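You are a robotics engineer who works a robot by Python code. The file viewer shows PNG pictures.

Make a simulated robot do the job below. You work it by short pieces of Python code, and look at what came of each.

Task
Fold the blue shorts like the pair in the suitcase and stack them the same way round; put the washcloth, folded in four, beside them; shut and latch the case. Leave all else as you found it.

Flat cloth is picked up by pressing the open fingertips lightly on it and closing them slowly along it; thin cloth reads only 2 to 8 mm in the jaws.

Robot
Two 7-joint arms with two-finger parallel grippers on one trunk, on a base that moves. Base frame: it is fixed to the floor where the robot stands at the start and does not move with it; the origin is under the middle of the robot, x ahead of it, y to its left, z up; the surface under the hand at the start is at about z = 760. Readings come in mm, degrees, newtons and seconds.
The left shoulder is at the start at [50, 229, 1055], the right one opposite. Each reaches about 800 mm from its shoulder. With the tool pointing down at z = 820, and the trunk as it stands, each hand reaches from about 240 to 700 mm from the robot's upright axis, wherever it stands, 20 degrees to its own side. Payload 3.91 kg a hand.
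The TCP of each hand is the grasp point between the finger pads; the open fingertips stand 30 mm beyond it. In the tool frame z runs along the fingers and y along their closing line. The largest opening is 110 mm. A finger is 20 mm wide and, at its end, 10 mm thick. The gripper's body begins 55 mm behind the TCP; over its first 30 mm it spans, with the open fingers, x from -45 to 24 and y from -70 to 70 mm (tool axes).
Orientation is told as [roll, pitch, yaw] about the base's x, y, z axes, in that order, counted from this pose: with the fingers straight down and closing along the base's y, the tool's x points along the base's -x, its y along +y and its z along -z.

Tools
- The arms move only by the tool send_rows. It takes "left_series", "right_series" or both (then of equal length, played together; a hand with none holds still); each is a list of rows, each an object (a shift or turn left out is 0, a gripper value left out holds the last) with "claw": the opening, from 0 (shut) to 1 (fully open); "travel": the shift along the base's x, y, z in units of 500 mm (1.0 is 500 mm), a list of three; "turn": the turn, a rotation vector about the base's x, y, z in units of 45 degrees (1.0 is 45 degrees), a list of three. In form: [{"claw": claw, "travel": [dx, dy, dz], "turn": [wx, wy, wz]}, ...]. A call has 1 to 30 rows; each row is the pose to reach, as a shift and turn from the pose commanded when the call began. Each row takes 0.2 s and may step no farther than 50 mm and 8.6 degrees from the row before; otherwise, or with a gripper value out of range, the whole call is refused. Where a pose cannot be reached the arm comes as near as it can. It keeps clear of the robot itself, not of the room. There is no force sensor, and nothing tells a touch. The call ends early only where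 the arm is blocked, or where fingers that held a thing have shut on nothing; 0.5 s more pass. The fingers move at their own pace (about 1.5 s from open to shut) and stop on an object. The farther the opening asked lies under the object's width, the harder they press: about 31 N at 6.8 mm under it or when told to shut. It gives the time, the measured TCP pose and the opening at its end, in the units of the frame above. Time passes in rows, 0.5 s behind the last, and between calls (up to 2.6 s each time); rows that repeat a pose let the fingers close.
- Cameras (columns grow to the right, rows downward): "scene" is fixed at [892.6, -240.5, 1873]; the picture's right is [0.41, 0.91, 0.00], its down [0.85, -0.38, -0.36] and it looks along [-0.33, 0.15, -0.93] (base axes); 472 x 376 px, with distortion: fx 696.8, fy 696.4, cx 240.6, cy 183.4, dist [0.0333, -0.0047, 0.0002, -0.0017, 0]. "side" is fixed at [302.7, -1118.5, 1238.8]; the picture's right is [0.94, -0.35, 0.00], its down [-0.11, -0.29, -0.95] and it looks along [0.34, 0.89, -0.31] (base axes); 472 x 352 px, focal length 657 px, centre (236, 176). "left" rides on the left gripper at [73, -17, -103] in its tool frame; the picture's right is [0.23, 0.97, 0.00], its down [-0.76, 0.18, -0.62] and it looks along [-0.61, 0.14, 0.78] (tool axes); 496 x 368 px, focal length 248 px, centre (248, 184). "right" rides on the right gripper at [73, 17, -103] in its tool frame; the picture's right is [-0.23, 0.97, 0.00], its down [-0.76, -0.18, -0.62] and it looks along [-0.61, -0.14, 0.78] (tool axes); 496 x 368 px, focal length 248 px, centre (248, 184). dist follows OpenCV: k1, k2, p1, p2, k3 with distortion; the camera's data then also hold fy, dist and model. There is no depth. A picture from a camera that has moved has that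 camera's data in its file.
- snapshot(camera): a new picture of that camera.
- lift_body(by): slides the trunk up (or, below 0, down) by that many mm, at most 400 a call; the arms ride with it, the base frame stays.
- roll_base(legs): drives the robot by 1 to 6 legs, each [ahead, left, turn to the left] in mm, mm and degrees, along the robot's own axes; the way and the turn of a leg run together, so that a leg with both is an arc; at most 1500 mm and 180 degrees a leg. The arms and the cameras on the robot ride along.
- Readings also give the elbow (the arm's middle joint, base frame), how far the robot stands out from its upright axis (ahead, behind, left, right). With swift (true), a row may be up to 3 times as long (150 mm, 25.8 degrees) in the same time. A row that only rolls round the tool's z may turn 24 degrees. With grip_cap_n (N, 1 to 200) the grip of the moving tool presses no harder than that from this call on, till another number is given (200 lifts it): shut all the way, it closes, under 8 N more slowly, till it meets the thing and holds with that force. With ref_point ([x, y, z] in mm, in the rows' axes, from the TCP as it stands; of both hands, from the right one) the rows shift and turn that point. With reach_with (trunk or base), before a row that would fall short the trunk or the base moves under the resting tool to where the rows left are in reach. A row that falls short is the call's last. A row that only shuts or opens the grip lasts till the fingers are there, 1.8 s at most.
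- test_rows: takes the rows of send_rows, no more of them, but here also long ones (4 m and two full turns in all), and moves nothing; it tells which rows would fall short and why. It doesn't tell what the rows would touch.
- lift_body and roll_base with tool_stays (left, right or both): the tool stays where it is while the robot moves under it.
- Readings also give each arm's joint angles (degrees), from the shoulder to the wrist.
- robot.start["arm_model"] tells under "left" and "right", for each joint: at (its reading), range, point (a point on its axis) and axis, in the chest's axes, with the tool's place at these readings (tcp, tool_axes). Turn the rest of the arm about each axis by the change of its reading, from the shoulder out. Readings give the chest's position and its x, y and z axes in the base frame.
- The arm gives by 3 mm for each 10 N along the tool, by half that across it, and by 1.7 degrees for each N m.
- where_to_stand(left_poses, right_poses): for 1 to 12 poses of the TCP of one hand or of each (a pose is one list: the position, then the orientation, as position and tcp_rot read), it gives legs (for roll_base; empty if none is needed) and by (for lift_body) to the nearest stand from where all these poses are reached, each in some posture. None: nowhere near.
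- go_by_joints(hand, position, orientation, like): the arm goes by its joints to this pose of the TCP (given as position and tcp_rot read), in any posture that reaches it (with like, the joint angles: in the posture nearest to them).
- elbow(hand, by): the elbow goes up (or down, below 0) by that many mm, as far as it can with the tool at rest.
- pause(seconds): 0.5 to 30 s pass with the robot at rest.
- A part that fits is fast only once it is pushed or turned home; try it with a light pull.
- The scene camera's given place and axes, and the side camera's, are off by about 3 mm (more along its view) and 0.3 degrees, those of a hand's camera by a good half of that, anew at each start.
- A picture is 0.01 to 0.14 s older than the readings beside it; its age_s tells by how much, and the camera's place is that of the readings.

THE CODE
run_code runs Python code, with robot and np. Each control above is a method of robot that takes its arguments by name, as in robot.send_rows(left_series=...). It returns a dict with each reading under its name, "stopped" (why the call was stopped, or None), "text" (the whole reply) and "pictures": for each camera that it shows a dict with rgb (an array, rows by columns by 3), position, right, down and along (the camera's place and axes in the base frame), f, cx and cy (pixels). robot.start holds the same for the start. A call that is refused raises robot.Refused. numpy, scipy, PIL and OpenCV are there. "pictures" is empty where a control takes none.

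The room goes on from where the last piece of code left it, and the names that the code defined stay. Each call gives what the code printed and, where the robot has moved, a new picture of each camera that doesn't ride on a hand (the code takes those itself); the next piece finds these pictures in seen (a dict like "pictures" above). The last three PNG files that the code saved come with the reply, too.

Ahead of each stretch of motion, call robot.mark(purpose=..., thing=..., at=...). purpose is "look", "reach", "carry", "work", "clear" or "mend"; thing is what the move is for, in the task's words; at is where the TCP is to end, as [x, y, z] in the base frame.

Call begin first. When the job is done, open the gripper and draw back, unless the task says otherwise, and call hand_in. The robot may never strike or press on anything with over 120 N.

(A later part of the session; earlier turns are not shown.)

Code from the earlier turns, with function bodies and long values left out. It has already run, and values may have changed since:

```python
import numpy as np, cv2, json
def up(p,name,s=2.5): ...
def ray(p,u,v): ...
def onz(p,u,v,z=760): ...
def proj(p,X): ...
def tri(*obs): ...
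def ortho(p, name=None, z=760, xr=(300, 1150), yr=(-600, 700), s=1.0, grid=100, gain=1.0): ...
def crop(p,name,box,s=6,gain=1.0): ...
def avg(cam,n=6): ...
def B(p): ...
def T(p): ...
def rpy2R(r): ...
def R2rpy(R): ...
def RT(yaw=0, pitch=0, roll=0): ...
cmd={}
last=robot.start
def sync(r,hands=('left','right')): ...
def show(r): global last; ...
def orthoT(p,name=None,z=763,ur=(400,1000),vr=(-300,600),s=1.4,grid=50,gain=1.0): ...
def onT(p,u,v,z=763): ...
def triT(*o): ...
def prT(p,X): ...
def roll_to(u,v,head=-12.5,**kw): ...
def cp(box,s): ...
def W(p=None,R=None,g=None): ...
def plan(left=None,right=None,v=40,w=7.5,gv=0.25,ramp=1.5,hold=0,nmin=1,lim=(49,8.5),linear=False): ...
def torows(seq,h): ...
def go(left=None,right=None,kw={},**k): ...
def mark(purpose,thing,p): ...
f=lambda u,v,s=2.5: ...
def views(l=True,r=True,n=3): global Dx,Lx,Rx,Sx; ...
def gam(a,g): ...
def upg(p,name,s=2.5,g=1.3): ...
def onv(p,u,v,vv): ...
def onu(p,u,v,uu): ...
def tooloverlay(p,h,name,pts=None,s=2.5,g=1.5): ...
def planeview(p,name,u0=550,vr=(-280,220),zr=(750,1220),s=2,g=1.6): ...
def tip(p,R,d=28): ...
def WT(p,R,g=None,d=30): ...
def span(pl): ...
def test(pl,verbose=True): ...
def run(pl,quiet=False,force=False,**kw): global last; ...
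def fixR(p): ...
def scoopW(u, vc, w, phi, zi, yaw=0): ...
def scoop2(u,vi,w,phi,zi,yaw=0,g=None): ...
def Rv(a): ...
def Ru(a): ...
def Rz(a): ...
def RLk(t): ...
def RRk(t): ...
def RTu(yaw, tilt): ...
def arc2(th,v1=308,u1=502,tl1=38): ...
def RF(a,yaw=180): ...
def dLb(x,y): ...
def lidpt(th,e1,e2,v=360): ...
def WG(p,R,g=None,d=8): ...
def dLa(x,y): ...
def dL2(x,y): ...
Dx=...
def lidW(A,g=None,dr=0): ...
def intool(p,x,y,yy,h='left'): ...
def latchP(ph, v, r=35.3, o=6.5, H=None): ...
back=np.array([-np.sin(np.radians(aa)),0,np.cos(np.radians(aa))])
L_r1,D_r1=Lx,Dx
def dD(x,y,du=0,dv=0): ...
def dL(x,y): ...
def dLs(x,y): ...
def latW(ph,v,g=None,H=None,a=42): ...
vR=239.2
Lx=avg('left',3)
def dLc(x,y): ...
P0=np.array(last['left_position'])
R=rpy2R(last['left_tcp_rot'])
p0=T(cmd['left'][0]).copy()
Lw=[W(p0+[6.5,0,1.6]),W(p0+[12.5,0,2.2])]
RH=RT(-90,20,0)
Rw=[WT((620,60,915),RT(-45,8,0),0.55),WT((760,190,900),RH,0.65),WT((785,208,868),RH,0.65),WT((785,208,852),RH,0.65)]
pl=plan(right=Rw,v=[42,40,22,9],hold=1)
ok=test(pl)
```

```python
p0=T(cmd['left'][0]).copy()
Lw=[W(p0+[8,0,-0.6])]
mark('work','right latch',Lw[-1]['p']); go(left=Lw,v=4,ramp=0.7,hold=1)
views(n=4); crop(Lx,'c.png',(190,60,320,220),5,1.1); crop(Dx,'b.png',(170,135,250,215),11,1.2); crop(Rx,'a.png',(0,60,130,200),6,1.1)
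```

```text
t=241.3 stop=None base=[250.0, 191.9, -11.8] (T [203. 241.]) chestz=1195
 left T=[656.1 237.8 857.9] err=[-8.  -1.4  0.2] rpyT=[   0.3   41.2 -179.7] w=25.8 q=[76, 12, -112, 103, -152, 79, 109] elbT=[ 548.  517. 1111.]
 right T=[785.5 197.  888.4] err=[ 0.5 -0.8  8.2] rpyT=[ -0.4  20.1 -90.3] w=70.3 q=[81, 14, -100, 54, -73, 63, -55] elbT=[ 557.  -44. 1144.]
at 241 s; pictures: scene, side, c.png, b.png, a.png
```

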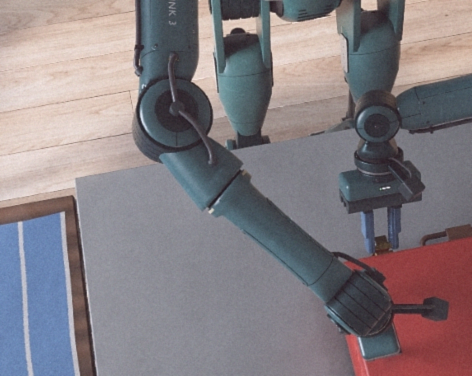

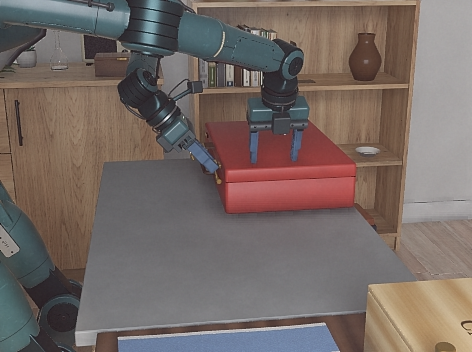

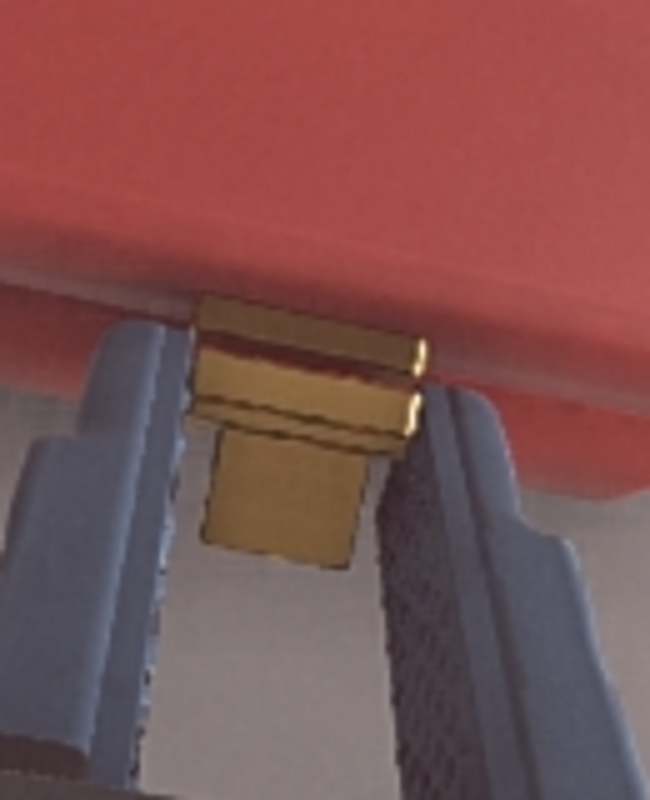

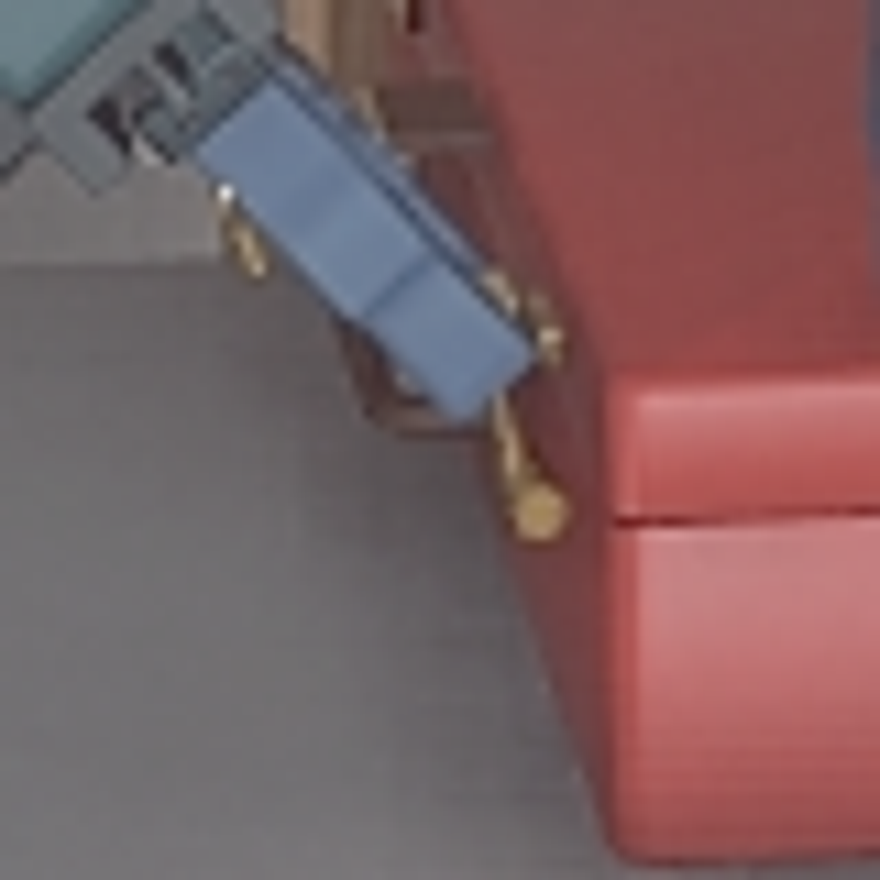

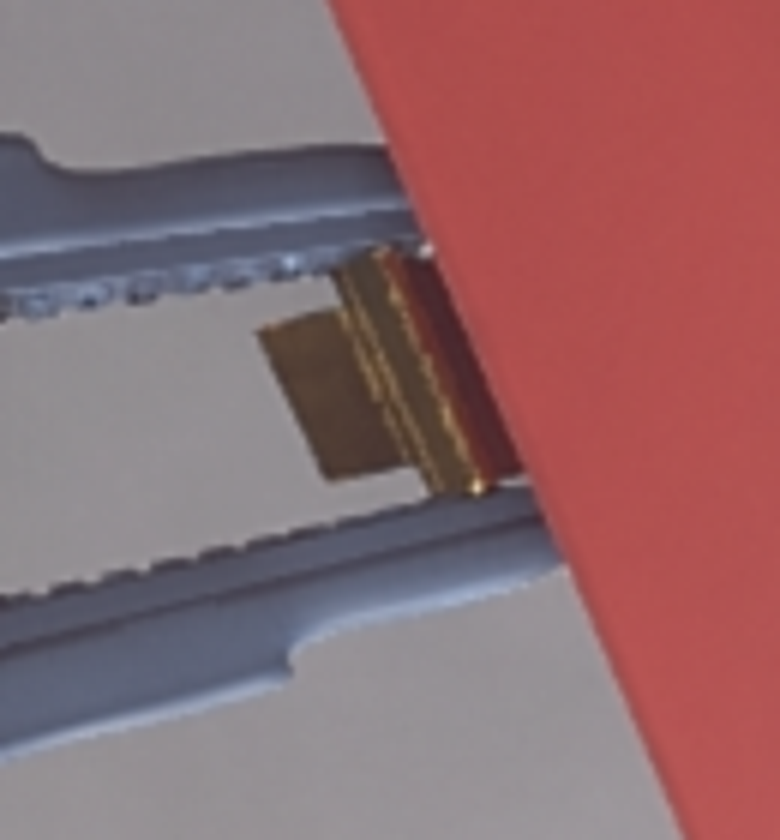

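```python
RA=RF(42)
Lw=[W((655.6,238.8,857),RA,0.0),W((654.5,238.8,856.6),RA,0.29),W((643.3,238.8,855),RA,0.29),W((643.3,238.8,855),RA,0.12)]
rows={'left':[(B(q['p']),q['R'],q['g']) for q in (Lw[0],Lw[1],Lw[1],Lw[2],Lw[2],Lw[3],Lw[3])]}
mark('mend','right latch',Lw[-1]['p']); run(rows)
views(n=4); crop(Lx,'c.png',(190,60,320,220),5,1.1); crop(Dx,'b.png',(170,135,250,215),11,1.2); crop(Rx,'a.png',(0,60,130,200),6,1.1)
```

```text
t=244.0 stop=None base=[250.0, 191.9, -11.8] (T [203. 241.]) chestz=1196
 left T=[641.9 237.9 856.5] err=[-1.4 -0.9  1.5] rpyT=[   0.3   41.9 -179.7] w=17.9 q=[75, 12, -113, 105, -154, 81, 111] elbT=[ 547.  516. 1109.]
 right T=[785.7 197.  888.3] err=[ 0.7 -0.7  8.1] rpyT=[ -0.6  20.2 -90.4] w=70.7 q=[81, 14, -100, 54, -72, 63, -55] elbT=[ 557.  -44. 1144.]
at 244 s; pictures: scene, side, c.png, b.png, a.png
```

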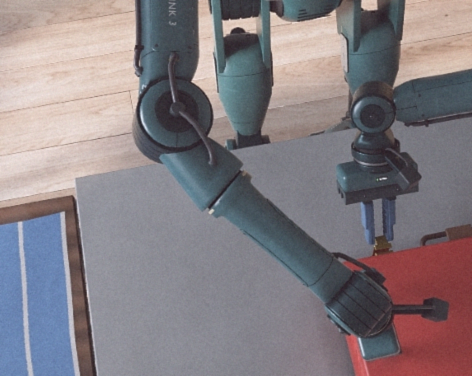

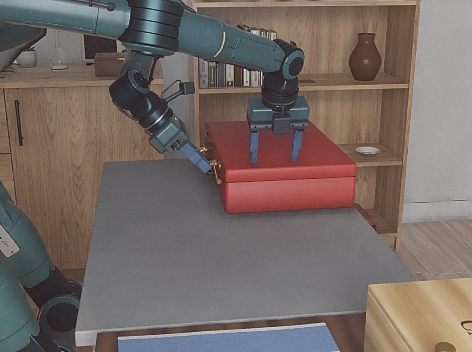

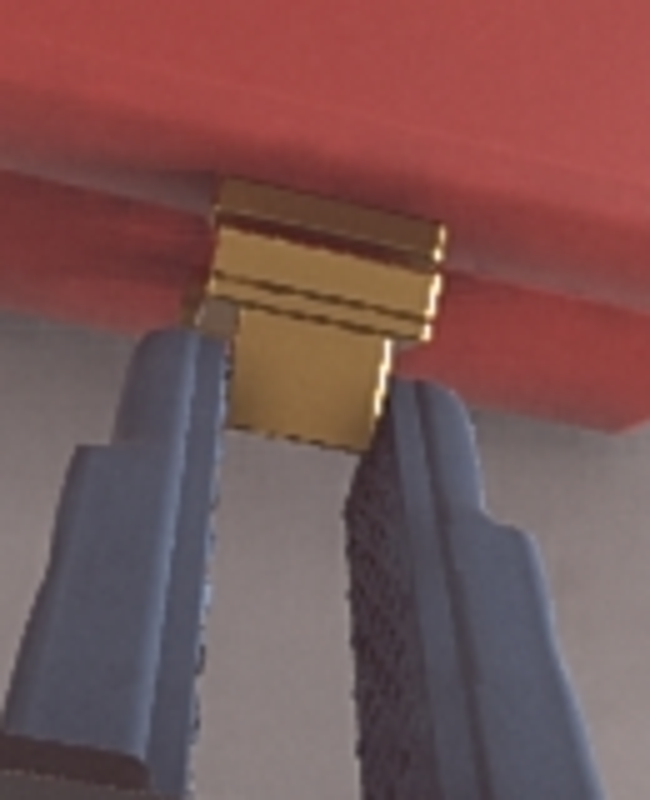

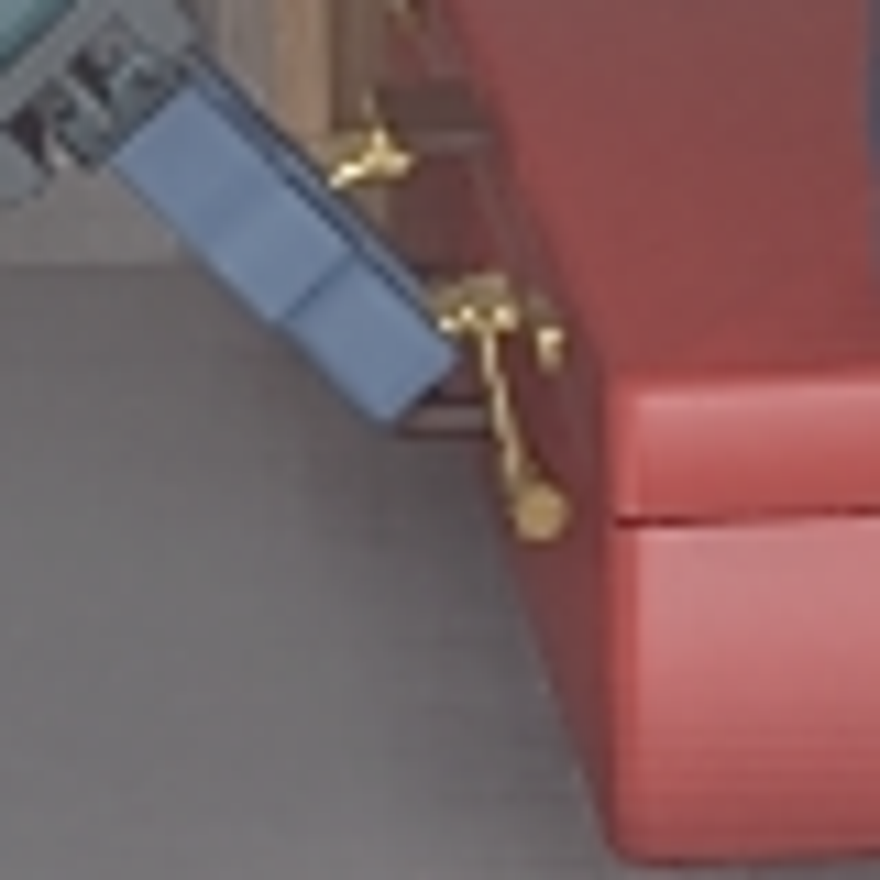

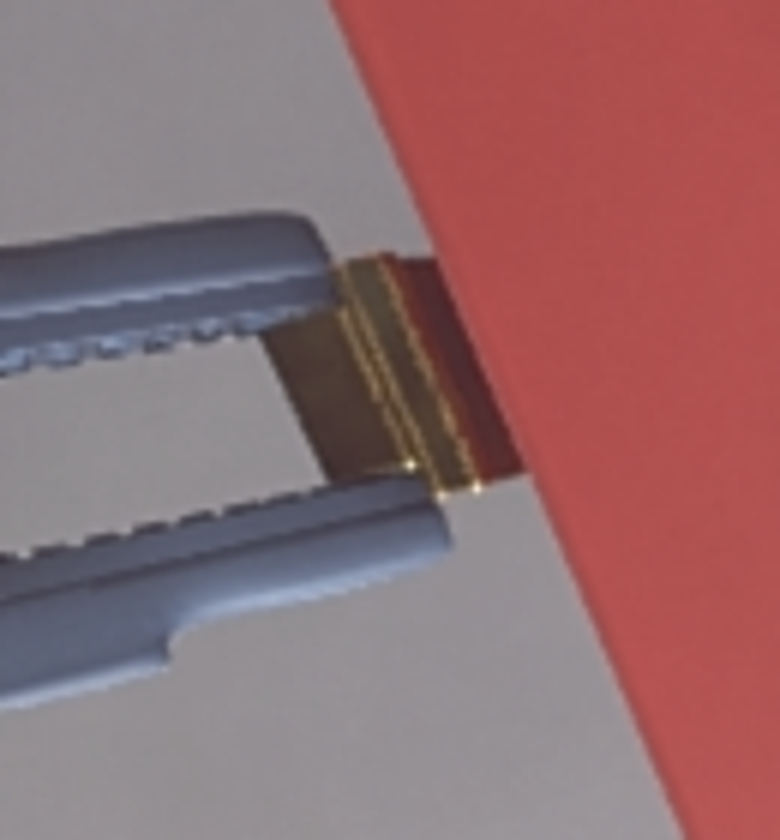

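```python
p0=T(cmd['left'][0]).copy()
Lw=[W(p0+[5,0,1.9]),W(p0+[10,0,3.0])]
mark('work','right latch',Lw[-1]['p']); go(left=Lw,v=4,ramp=0.7,hold=1)
views(n=4); crop(Lx,'c.png',(190,60,320,220),5,1.1); crop(Dx,'b.png',(170,135,250,215),11,1.2); crop(Rx,'a.png',(0,60,130,200),6,1.1)
```

```text
t=245.1 stop=None base=[249.9, 191.9, -11.8] (T [202. 241.]) chestz=1196
 left T=[648.8 237.9 859.2] err=[-4.5 -0.9  1.2] rpyT=[   0.4   41.8 -179.6] w=17.9 q=[76, 12, -113, 104, -153, 80, 110] elbT=[ 547.  517. 1112.]
 right T=[785.6 197.1 888.4] err=[ 0.6 -0.6  8.2] rpyT=[ -0.4  20.1 -90.3] w=70.3 q=[81, 14, -100, 54, -73, 63, -55] elbT=[ 557.  -44. 1144.]
at 245 s; pictures: scene, side, c.png, b.png, a.png
```

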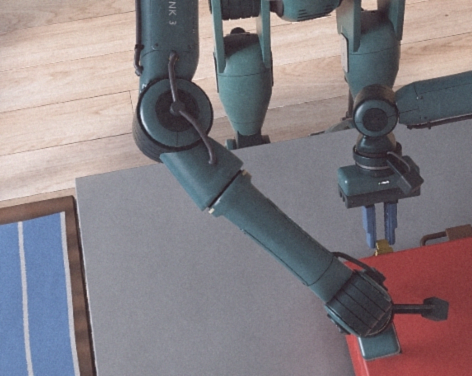

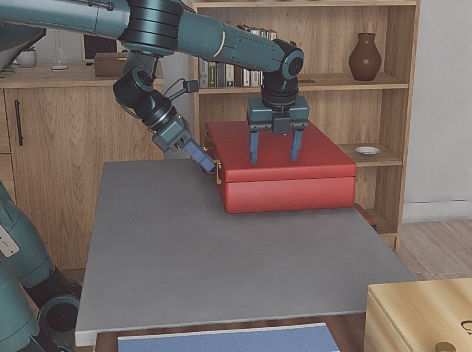

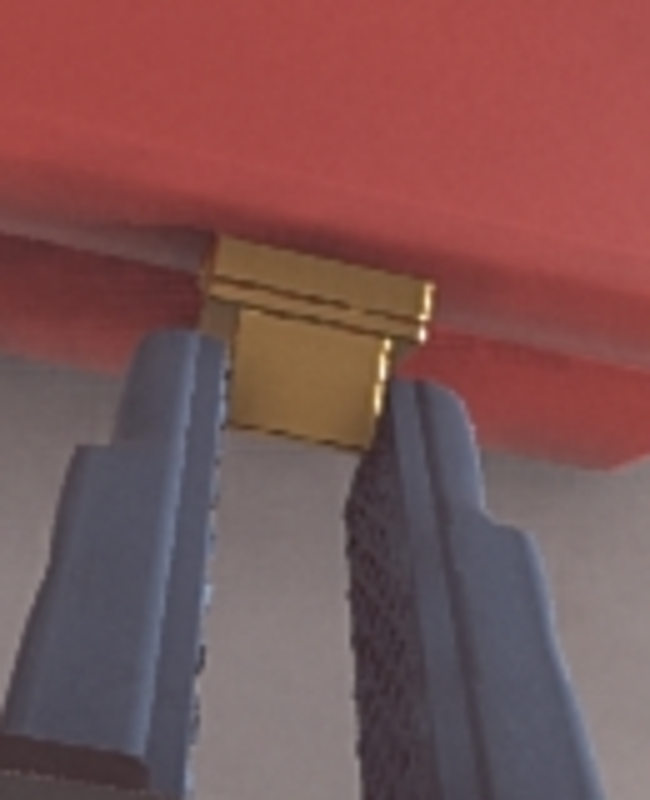

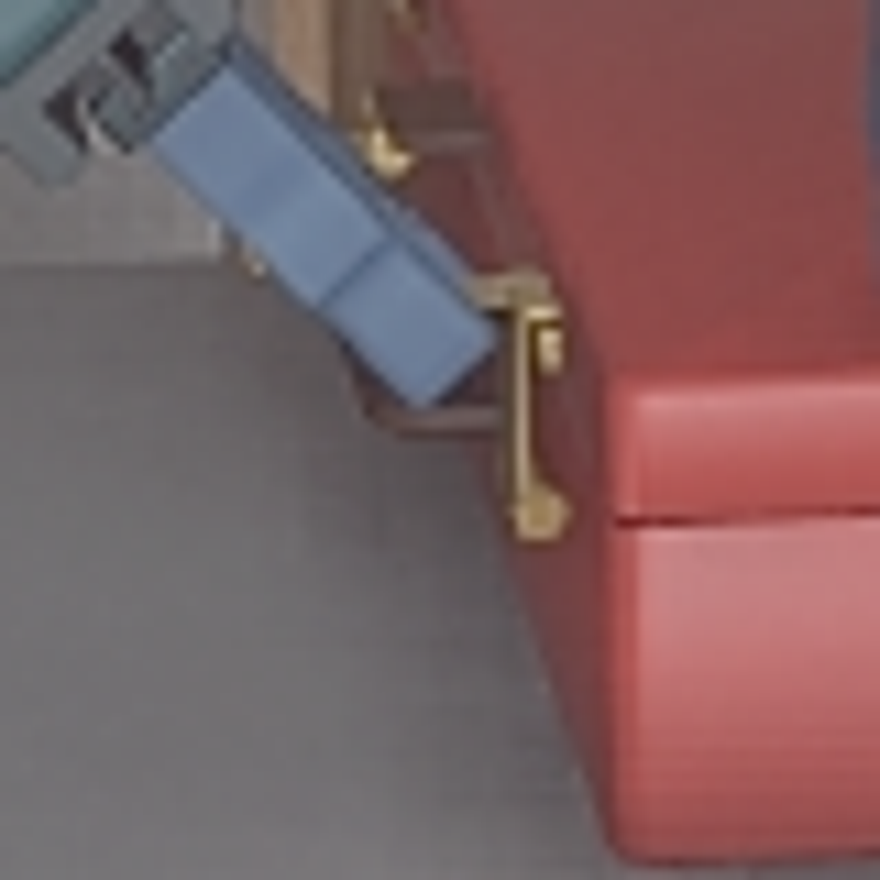

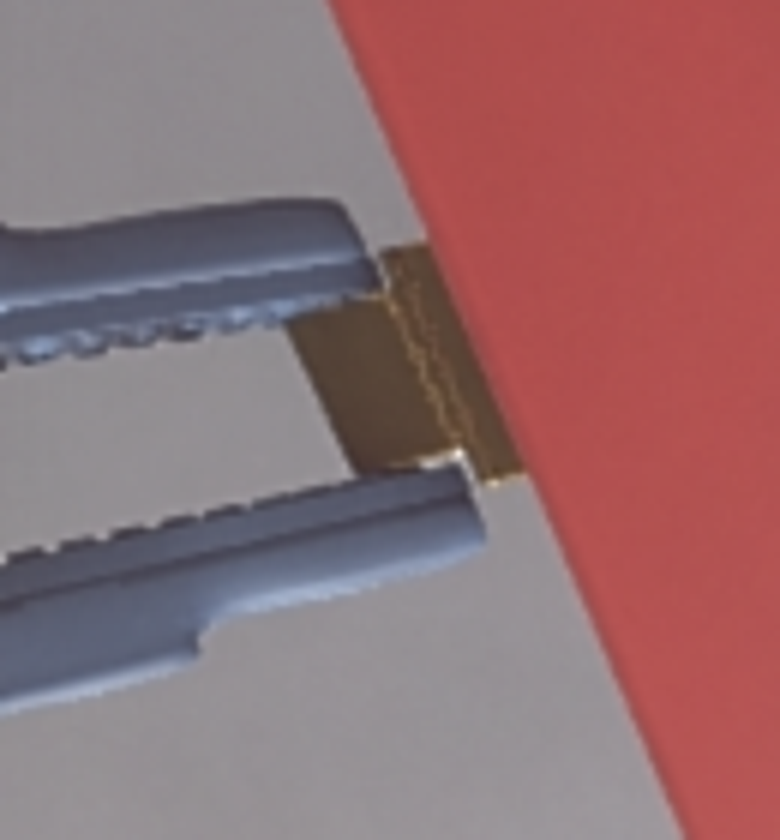

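```python
L_home0=Lx
p0=T(cmd['left'][0]).copy()
go(left=[W(p0+[2.2,0,0.4])],v=4,ramp=0.5,hold=1)
Lx=avg('left',4); Dx=avg('side',5); crop(Lx,'c.png',(215,90,295,160),9,1.1); crop(L_home0,'a.png',(215,90,295,160),9,1.1); crop(Dx,'b.png',(205,150,235,195),20,1.2)
```

```text
t=245.6 stop=None base=[249.9, 191.9, -11.8] (T [202. 241.]) chestz=1196
 left T=[648.9 237.8 859.3] err=[-6.6 -1.   0.9] rpyT=[   0.3   41.6 -179.8] w=17.9 q=[76, 12, -113, 104, -153, 80, 110] elbT=[ 547.  517. 1112.]
 right T=[785.5 197.  888.4] err=[ 0.5 -0.8  8.2] rpyT=[ -0.4  20.2 -90.3] w=70.3 q=[81, 14, -100, 54, -73, 63, -55] elbT=[ 557.  -44. 1144.]
at 246 s; pictures: scene, side, c.png, a.png, b.png
```

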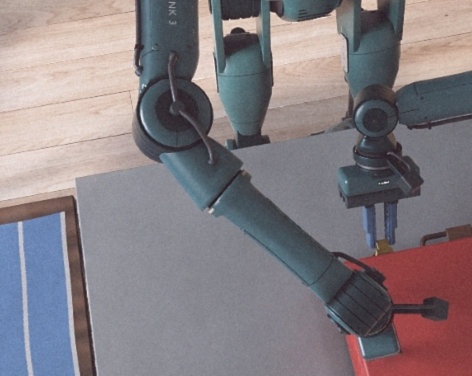

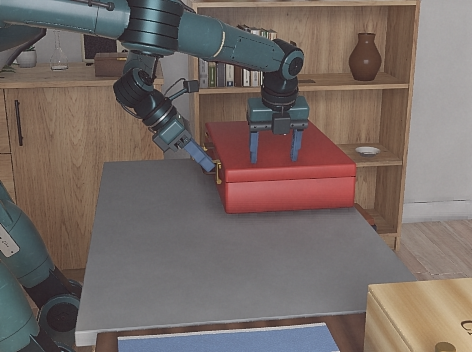

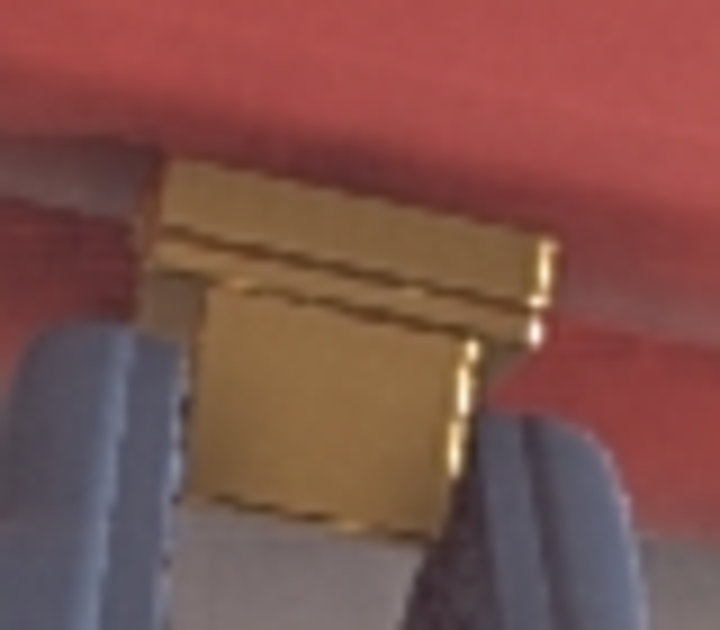

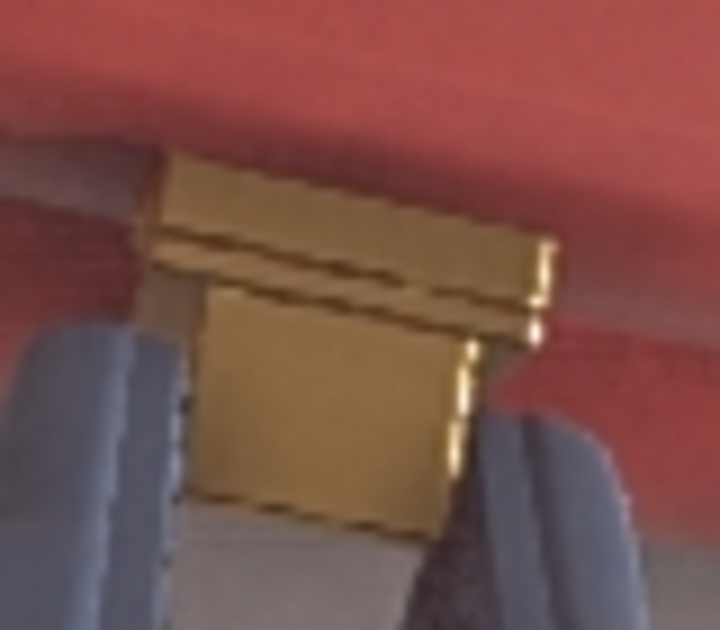

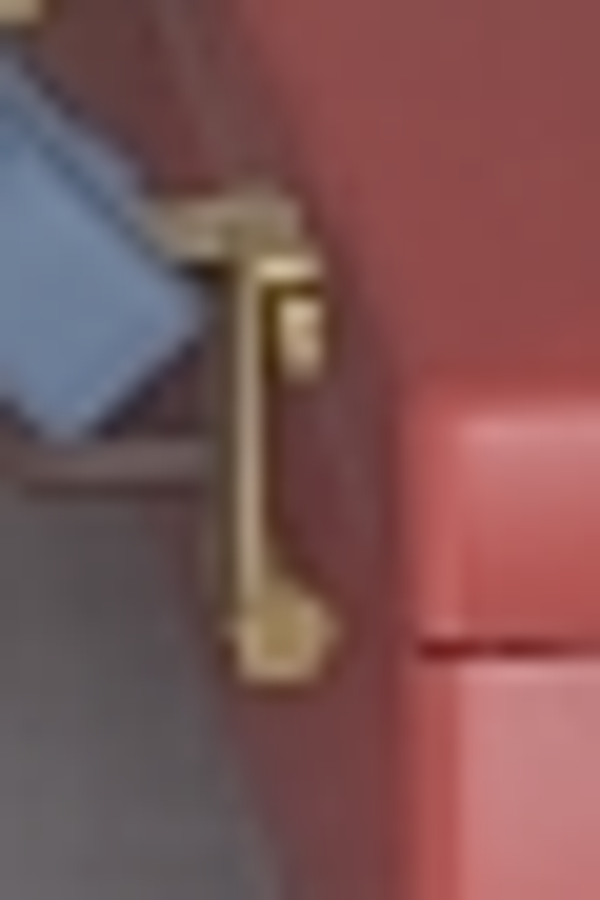

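```python
def latW(ph,v,g=None,H=None,a=42): return WG(latchP(ph,v,35,0,H),RF(a),g,d=8)
pre=latW(-23,478.5,0.4); pre['p']=pre['p']+22*back
Lw=[W((650,238.8,858.4),RA,0.12),W((648.5,238.8,858.4),RA,0.3),W((622,250,864),RA,0.4),W((606,370,858),RA,0.4),pre]
pl=plan(left=Lw,v=[8,8,22,36,30],gv=0.18,ramp=0.8,hold=1); ok=test(pl)
print(test(plan(left=Lw+[latW(p,478.5) for p in (-23,10,40,60,85)],v=30)))
if ok:
    mark('reach','left latch',Lw[-1]['p']); run(pl)
    views(n=5); tooloverlay(Lx,'left','a.png',s=2); crop(Lx,'c.png',(205,10,315,155),6,1.1); crop(Dx,'b.png',(170,120,250,200),11,1.2)
```

```text
rows 12 left hand would fall short: row 8, 9, 10, 11, 12 (row 8: joint 3, 5 at its end (1 is at the shoulder); short by 8.0 mm and 0.0 degrees; another posture of the arm reaches the last pose; with reach_with the robot looks for a place from which the rows are in reach)
rows 14 left hand would fall short: row 8, 9, 10, 11, 12, 13, 14 (row 8: joint 3, 5 at its end (1 is at the shoulder); short by 20.0 mm and 0.0 degrees; another posture of the arm reaches the last pose; with reach_with the robot looks for a place from which the rows are in reach)
False
at 246 s; pictures: scene, side
```

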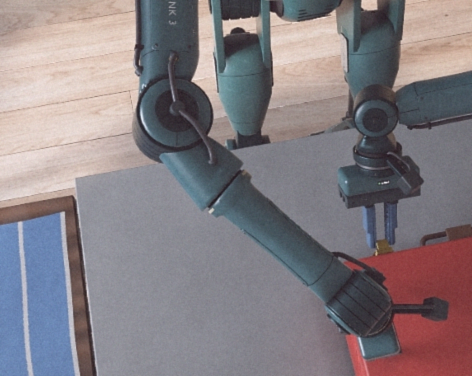

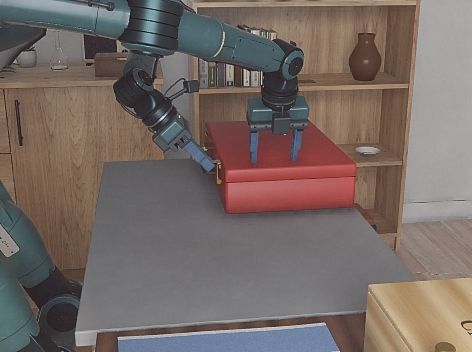

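```python
for a in (34,30,26,22,18):
    bk=np.array([-np.sin(np.radians(a)),0,np.cos(np.radians(a))])
    pre=latW(-23,478.5,0.4,a=a); pre['p']=pre['p']+22*bk
    Lw=[W((650,238.8,858.4),RA,0.12),W((648.5,238.8,858.4),RA,0.3),W((626,250,864),RF(40),0.4),W((616,370,858),RF((a+36)/2-2),0.4),pre]
    print(a,end=' '); test(plan(left=Lw+[latW(p,478.5,a=a) for p in (-23,10,40,60,85)],v=20))
```

```text
34 rows 20 every row is in reach
30 rows 20 every row is in reach
26 rows 20 every row is in reach
22 rows 20 every row is in reach
18 rows 20 every row is in reach
at 246 s; pictures: scene, side
```

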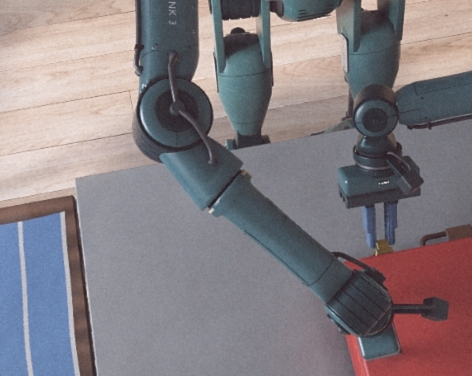

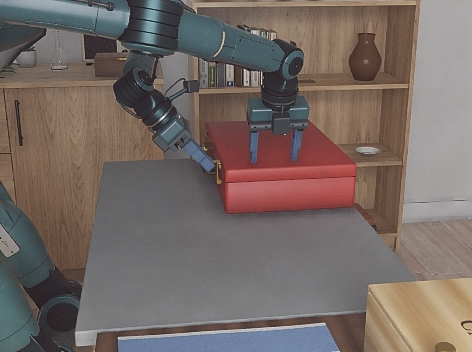

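```python
aL=32; bk=np.array([-np.sin(np.radians(aL)),0,np.cos(np.radians(aL))])
pre=latW(-23,478.5,0.4,a=aL); pre['p']=pre['p']+22*bk
Lw=[W((650,238.8,858.4),RA,0.12),W((648.5,238.8,858.4),RA,0.3),W((626,250,864),RF(40),0.4),W((616,370,858),RF(32),0.4),pre]
pl=plan(left=Lw,v=[8,8,22,36,30],gv=0.18,ramp=0.8,hold=1); ok=test(pl)
if ok:
    mark('reach','left latch',Lw[-1]['p']); run(pl)
    views(n=5); tooloverlay(Lx,'left','a.png',s=2); crop(Lx,'c.png',(205,10,315,165),6,1.1); crop(Dx,'b.png',(170,120,250,200),11,1.2)
    L_l1,D_l1=Lx,Dx
```

```text
rows 12 every row is in reach
t=248.5 stop=None base=[250.0, 191.9, -11.8] (T [203. 241.]) chestz=1196
 left T=[619.1 478.1 832.3] err=[-0.9 -0.4  1.1] rpyT=[ -0.2  32.  179.8] w=44.1 q=[79, 56, -121, 121, -156, 57, 94] elbT=[ 431.  719. 1149.]
 right T=[785.7 197.  888.3] err=[ 0.7 -0.7  8.1] rpyT=[ -0.6  20.2 -90.3] w=70.7 q=[81, 14, -100, 54, -72, 63, -55] elbT=[ 557.  -44. 1144.]
at 248 s; pictures: scene, side, a.png, c.png, b.png
```

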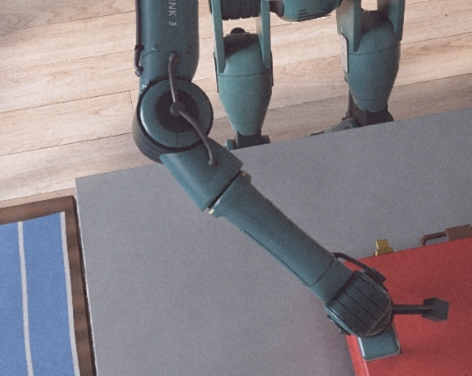

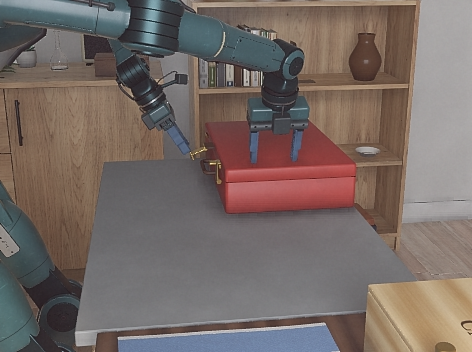

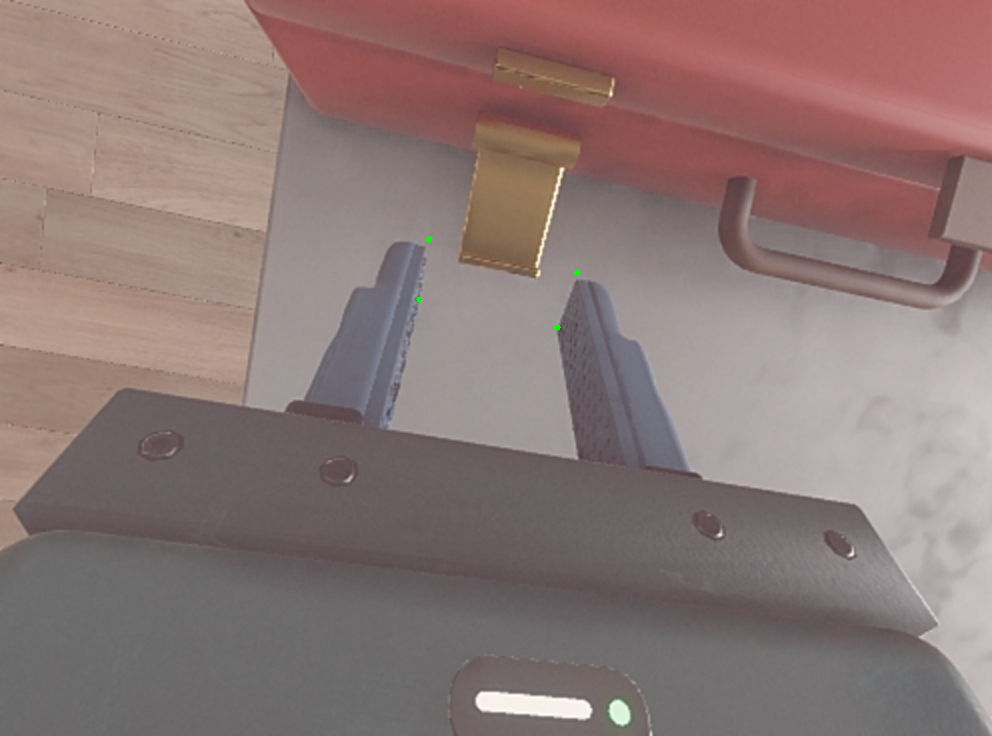

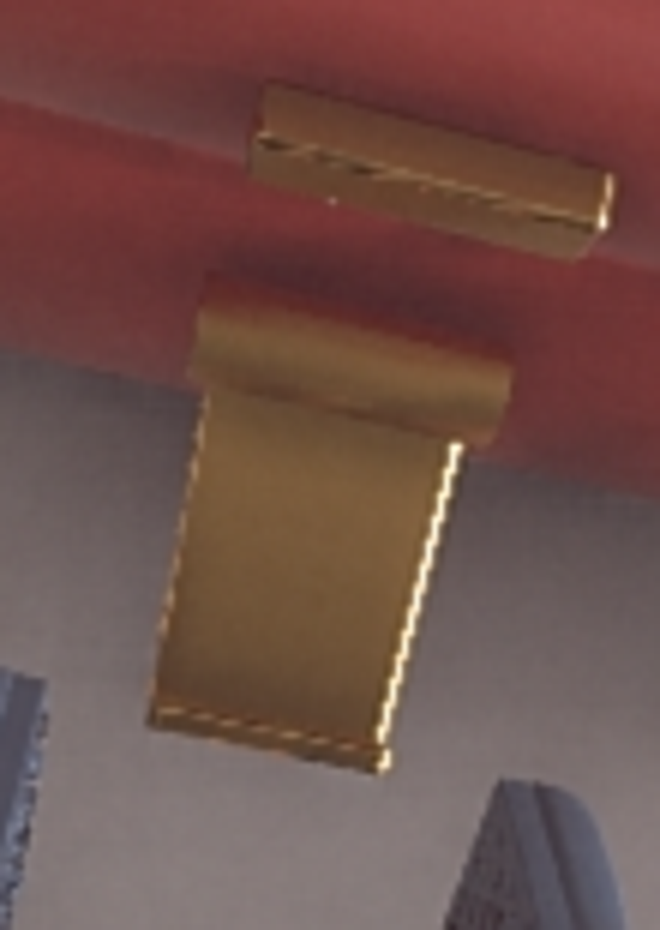

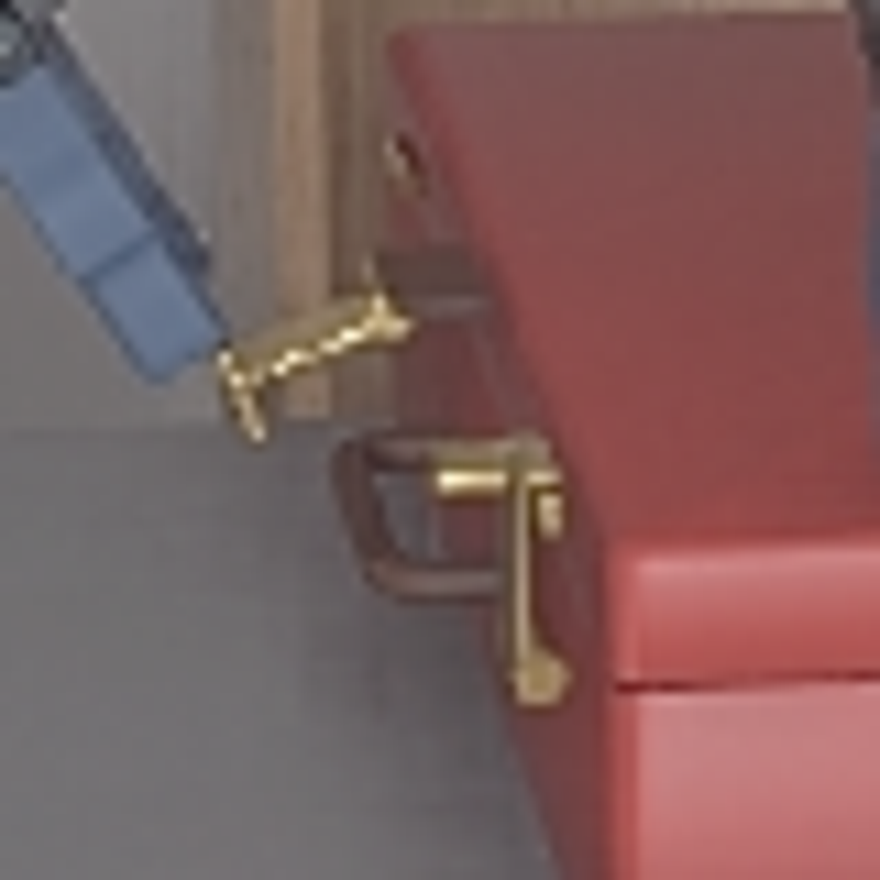

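```python
from scipy.optimize import least_squares
c6=lambda x,y:(205+x/6-.5,10+y/6-.5)
fr=[(236,118,839),(570,202,839),(175,372,807.6),(478,425,807.6),(126,748,798.4),(366,797,798.4)]
fl=[(258,135),(605,228),(197,345),(510,400),(147,724),(385,772)]
X=np.array([T(onz(L_r1,*c6(x,y),z)) for x,y,z in fr]); print(X.round(1))
res=least_squares(lambda t:np.concatenate([proj(L_l1,B(x+t))-c6(*p) for x,p in zip(X,fl)]),[0,240,0]); print(res.x.round(1),res.fun.round(1))
res2=least_squares(lambda t:np.concatenate([proj(L_l1,B(x+[t[0],t[1],0]))-c6(*p) for x,p in zip(X,fl)]),[0,240]); print(res2.x.round(1),res2.fun.round(1))
P0=np.array(last['left_position']); R=rpy2R(last['left_tcp_rot']); w=last['left_gripper_width']/2
for x in (10,-10):
    print(x,T(P0+R@np.array([x,w+8,30])).round(1),((proj(Dx,P0+R@np.array([x,w+8,30]))+.5-[170,120])*11).round())
```

```text
[[678.1 252.8 839. ]
 [678.6 225.5 839. ]
 [673.4 253.9 807.6]
 [675.5 223.1 807.6]
 [638.  251.9 798.4]
 [638.1 226.4 798.4]]
[  2.5 238.6   0.5] [-0.1  0.7 -0.1 -0.5  0.3 -0.3  0.1 -0.6  0.1  0.2 -0.2  0.3]
[  2.6 238.6] [-0.1  0.9 -0.2 -0.4  0.4 -0.3  0.  -0.6  0.2  0.1 -0.2  0.1]
10 [643.4 448.1 812.1] [233. 371.]
-10 [626.5 448.2 801.5] [155. 422.]
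at 248 s; pictures: none, as the robot has not moved
```

```python
HL=np.array([678.0,807.4]); vL=478.2
mark('reach','left latch',latW(-23,vL,None,HL,aL)['p']); go(left=[latW(-23,vL,0.32,HL,aL)],v=14,ramp=1)
mark('work','left latch',latW(85,vL,None,HL,aL)['p']); r=go(left=[latW(-23,vL,0.17,HL,aL)],gv=0.34,ramp=0.5,kw=dict(grip_cap_n=9))
if 22<r['left_gripper_width']<29:
    r=go(left=[latW(p,vL,None,HL,aL) for p in (-5,15,35,50,61)],v=10,ramp=1)
    views(n=4); crop(Lx,'c.png',(190,60,320,220),5,1.1); crop(Dx,'b.png',(170,120,250,200),11,1.2)
```

```text
t=250.7 stop=None base=[250.0, 191.9, -11.8] (T [203. 241.]) chestz=1196
 left T=[633.9 477.3 813.3] err=[-0.2 -0.9  0.9] rpyT=[ -0.2  32.1 179.8] w=34.6 q=[76, 54, -120, 116, -157, 54, 94] elbT=[ 440.  710. 1139.]
 right T=[785.7 197.  888.3] err=[ 0.7 -0.7  8.1] rpyT=[ -0.6  20.2 -90.3] w=70.7 q=[81, 14, -100, 54, -72, 63, -55] elbT=[ 557.  -44. 1144.]
t=251.9 stop=None base=[250.0, 191.9, -11.8] (T [203. 241.]) chestz=1196
 left T=[633.5 478.2 813.1] err=[-0.6 -0.   0.7] rpyT=[ 1.000e-01  3.220e+01 -1.798e+02] w=25.8 q=[76, 54, -120, 116, -157, 54, 94] elbT=[ 439.  711. 1139.]
 right T=[785.7 197.  888.3] err=[ 0.7 -0.7  8.1] rpyT=[ -0.6  20.2 -90.3] w=70.7 q=[81, 14, -100, 54, -73, 63, -55] elbT=[ 557.  -44. 1144.]
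t=253.6 stop=None base=[250.0, 191.9, -11.8] (T [203. 241.]) chestz=1196
 left T=[648.8 477.8 856.9] err=[-0.6 -0.4  0.2] rpyT=[ 1.000e-01  3.210e+01 -1.797e+02] w=25.8 q=[83, 56, -119, 119, -149, 56, 89] elbT=[ 438.  716. 1163.]
 right T=[785.7 197.  888.3] err=[ 0.7 -0.7  8.1] rpyT=[ -0.6  20.1 -90.3] w=70.7 q=[81, 14, -100, 54, -73, 63, -55] elbT=[ 557.  -44. 1144.]
at 254 s; pictures: scene, side, c.png, b.png
```

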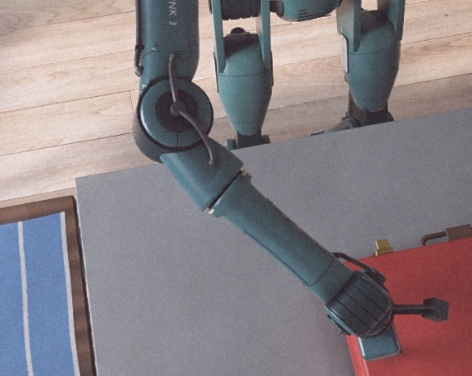

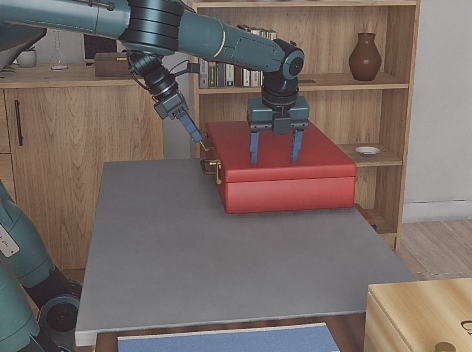

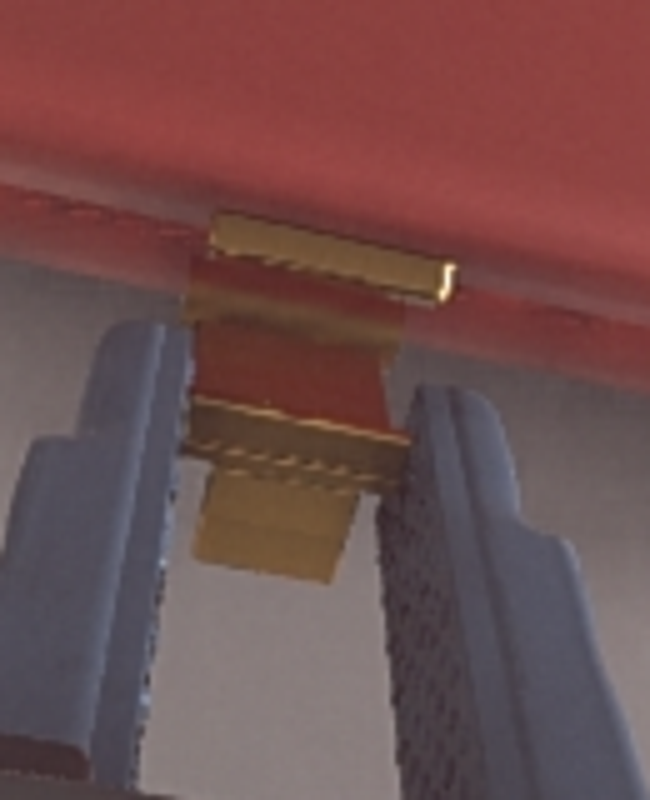

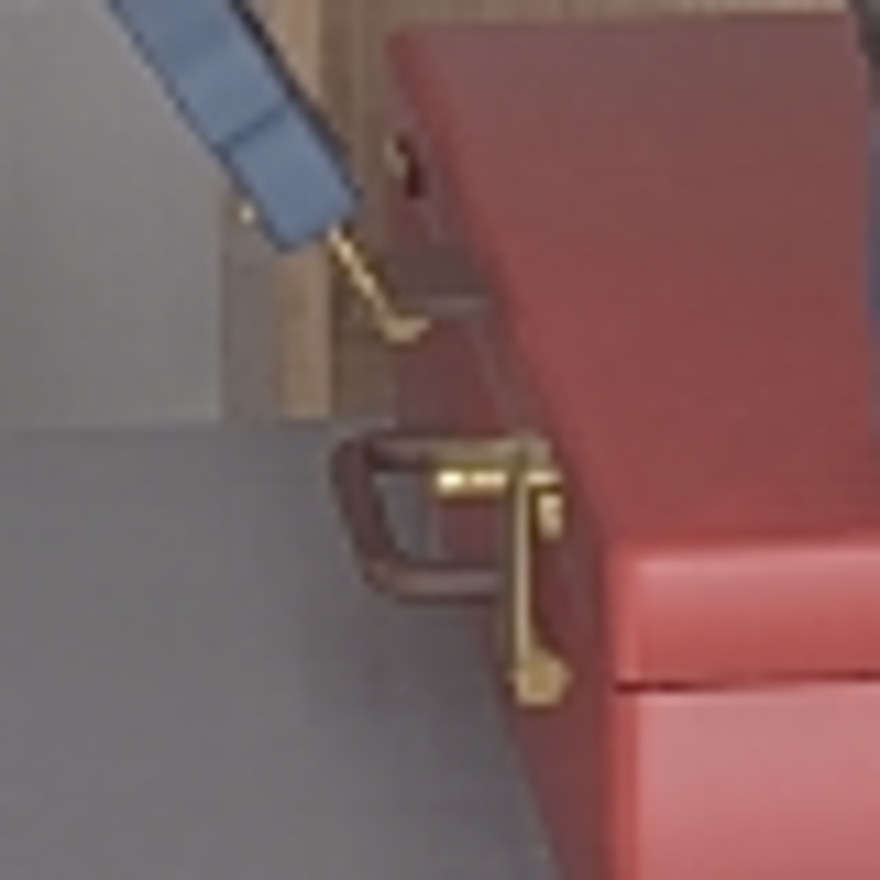

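```python
O=intool(Lx,*dLc(398,494),12.9); Hk=intool(Lx,*dLc(411,440),12.9); print('outer top',O,'hook',Hk)
P0=np.array(last['left_position']); R=rpy2R(last['left_tcp_rot']); Ow=T(P0+R@O); print(Ow.round(1),'rel hinge',(Ow[[0,2]]-[677.4,808]).round(1))
print('catch front',onT(Lx,*dLc(210,250),839.5),onT(Lx,*dLc(447,302),839.5))
print('lip end',intool(Lx,*dLc(332,583),9))
```

```text
outer top [-2.4 12.9 20.6] hook [ 3.6 12.9 23.1]
[657.7 465.  838.2] rel hinge [-19.7  30.2]
catch front [680.  491.8 839.5] [680.2 464.2 839.5]
lip end [-18.3   9.   22.7]
at 254 s; pictures: none, as the robot has not moved
```

```python
RB=RF(aL); p0=T(cmd['left'][0]).copy(); p1=p0+[-14.4,0,-7.8]
seq=[(p0+[-0.3,0,0],0.29),(p0+[-7,0,-3.8],0.29),(p1,0.28),(p1+[0.2,0,0],0.12),(p1+[0.3,0,0],0.1)]
r=run({'left':[(B(p),RB,g) for p,g in seq]},grip_cap_n=14)
Lx=avg('left',3); crop(Lx,'a.png',(190,60,320,220),5,1.1)
if 16<r['left_gripper_width']<20:
    Q=lambda a:37.8*np.array([-np.cos(np.radians(a)),0,np.sin(np.radians(a))])
    Lw=[W(p1+Q(a)-Q(37)) for a in (47,57,67)]; Lw.append(W(Lw[-1]['p']+[4,0,0.8]))
    mark('work','left latch',Lw[-1]['p']); go(left=Lw,v=[6,6,5,4],ramp=0.7,hold=1)
    views(n=4); crop(Lx,'c.png',(190,60,320,220),5,1.1); crop(Dx,'b.png',(180,120,240,190),14,1.2)
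```

```text
t=256.1 stop=None base=[250.0, 191.9, -11.8] (T [203. 241.]) chestz=1196
 left T=[634.7 477.9 849.4] err=[-0.6 -0.3  0.5] rpyT=[   0.    32.1 -179.7] w=17.9 q=[81, 56, -119, 120, -152, 57, 90] elbT=[ 433.  719. 1157.]
 right T=[785.7 197.  888.3] err=[ 0.7 -0.7  8.1] rpyT=[ -0.6  20.2 -90.3] w=70.7 q=[81, 14, -100, 54, -73, 63, -55] elbT=[ 557.  -44. 1144.]
t=257.4 stop=None base=[249.9, 191.9, -11.8] (T [202. 241.]) chestz=1195
 left T=[651.6 477.6 861. ] err=[-2.8 -0.6 -0.7] rpyT=[   0.    31.6 -179.7] w=17.9 q=[85, 55, -119, 118, -147, 56, 88] elbT=[ 440.  715. 1168.]
 right T=[785.7 197.  888.4] err=[ 0.7 -0.7  8.2] rpyT=[ -0.5  20.1 -90.3] w=70.7 q=[81, 14, -100, 54, -73, 63, -55] elbT=[ 557.  -44. 1144.]
at 257 s; pictures: scene, side, a.png, c.png, b.png
```

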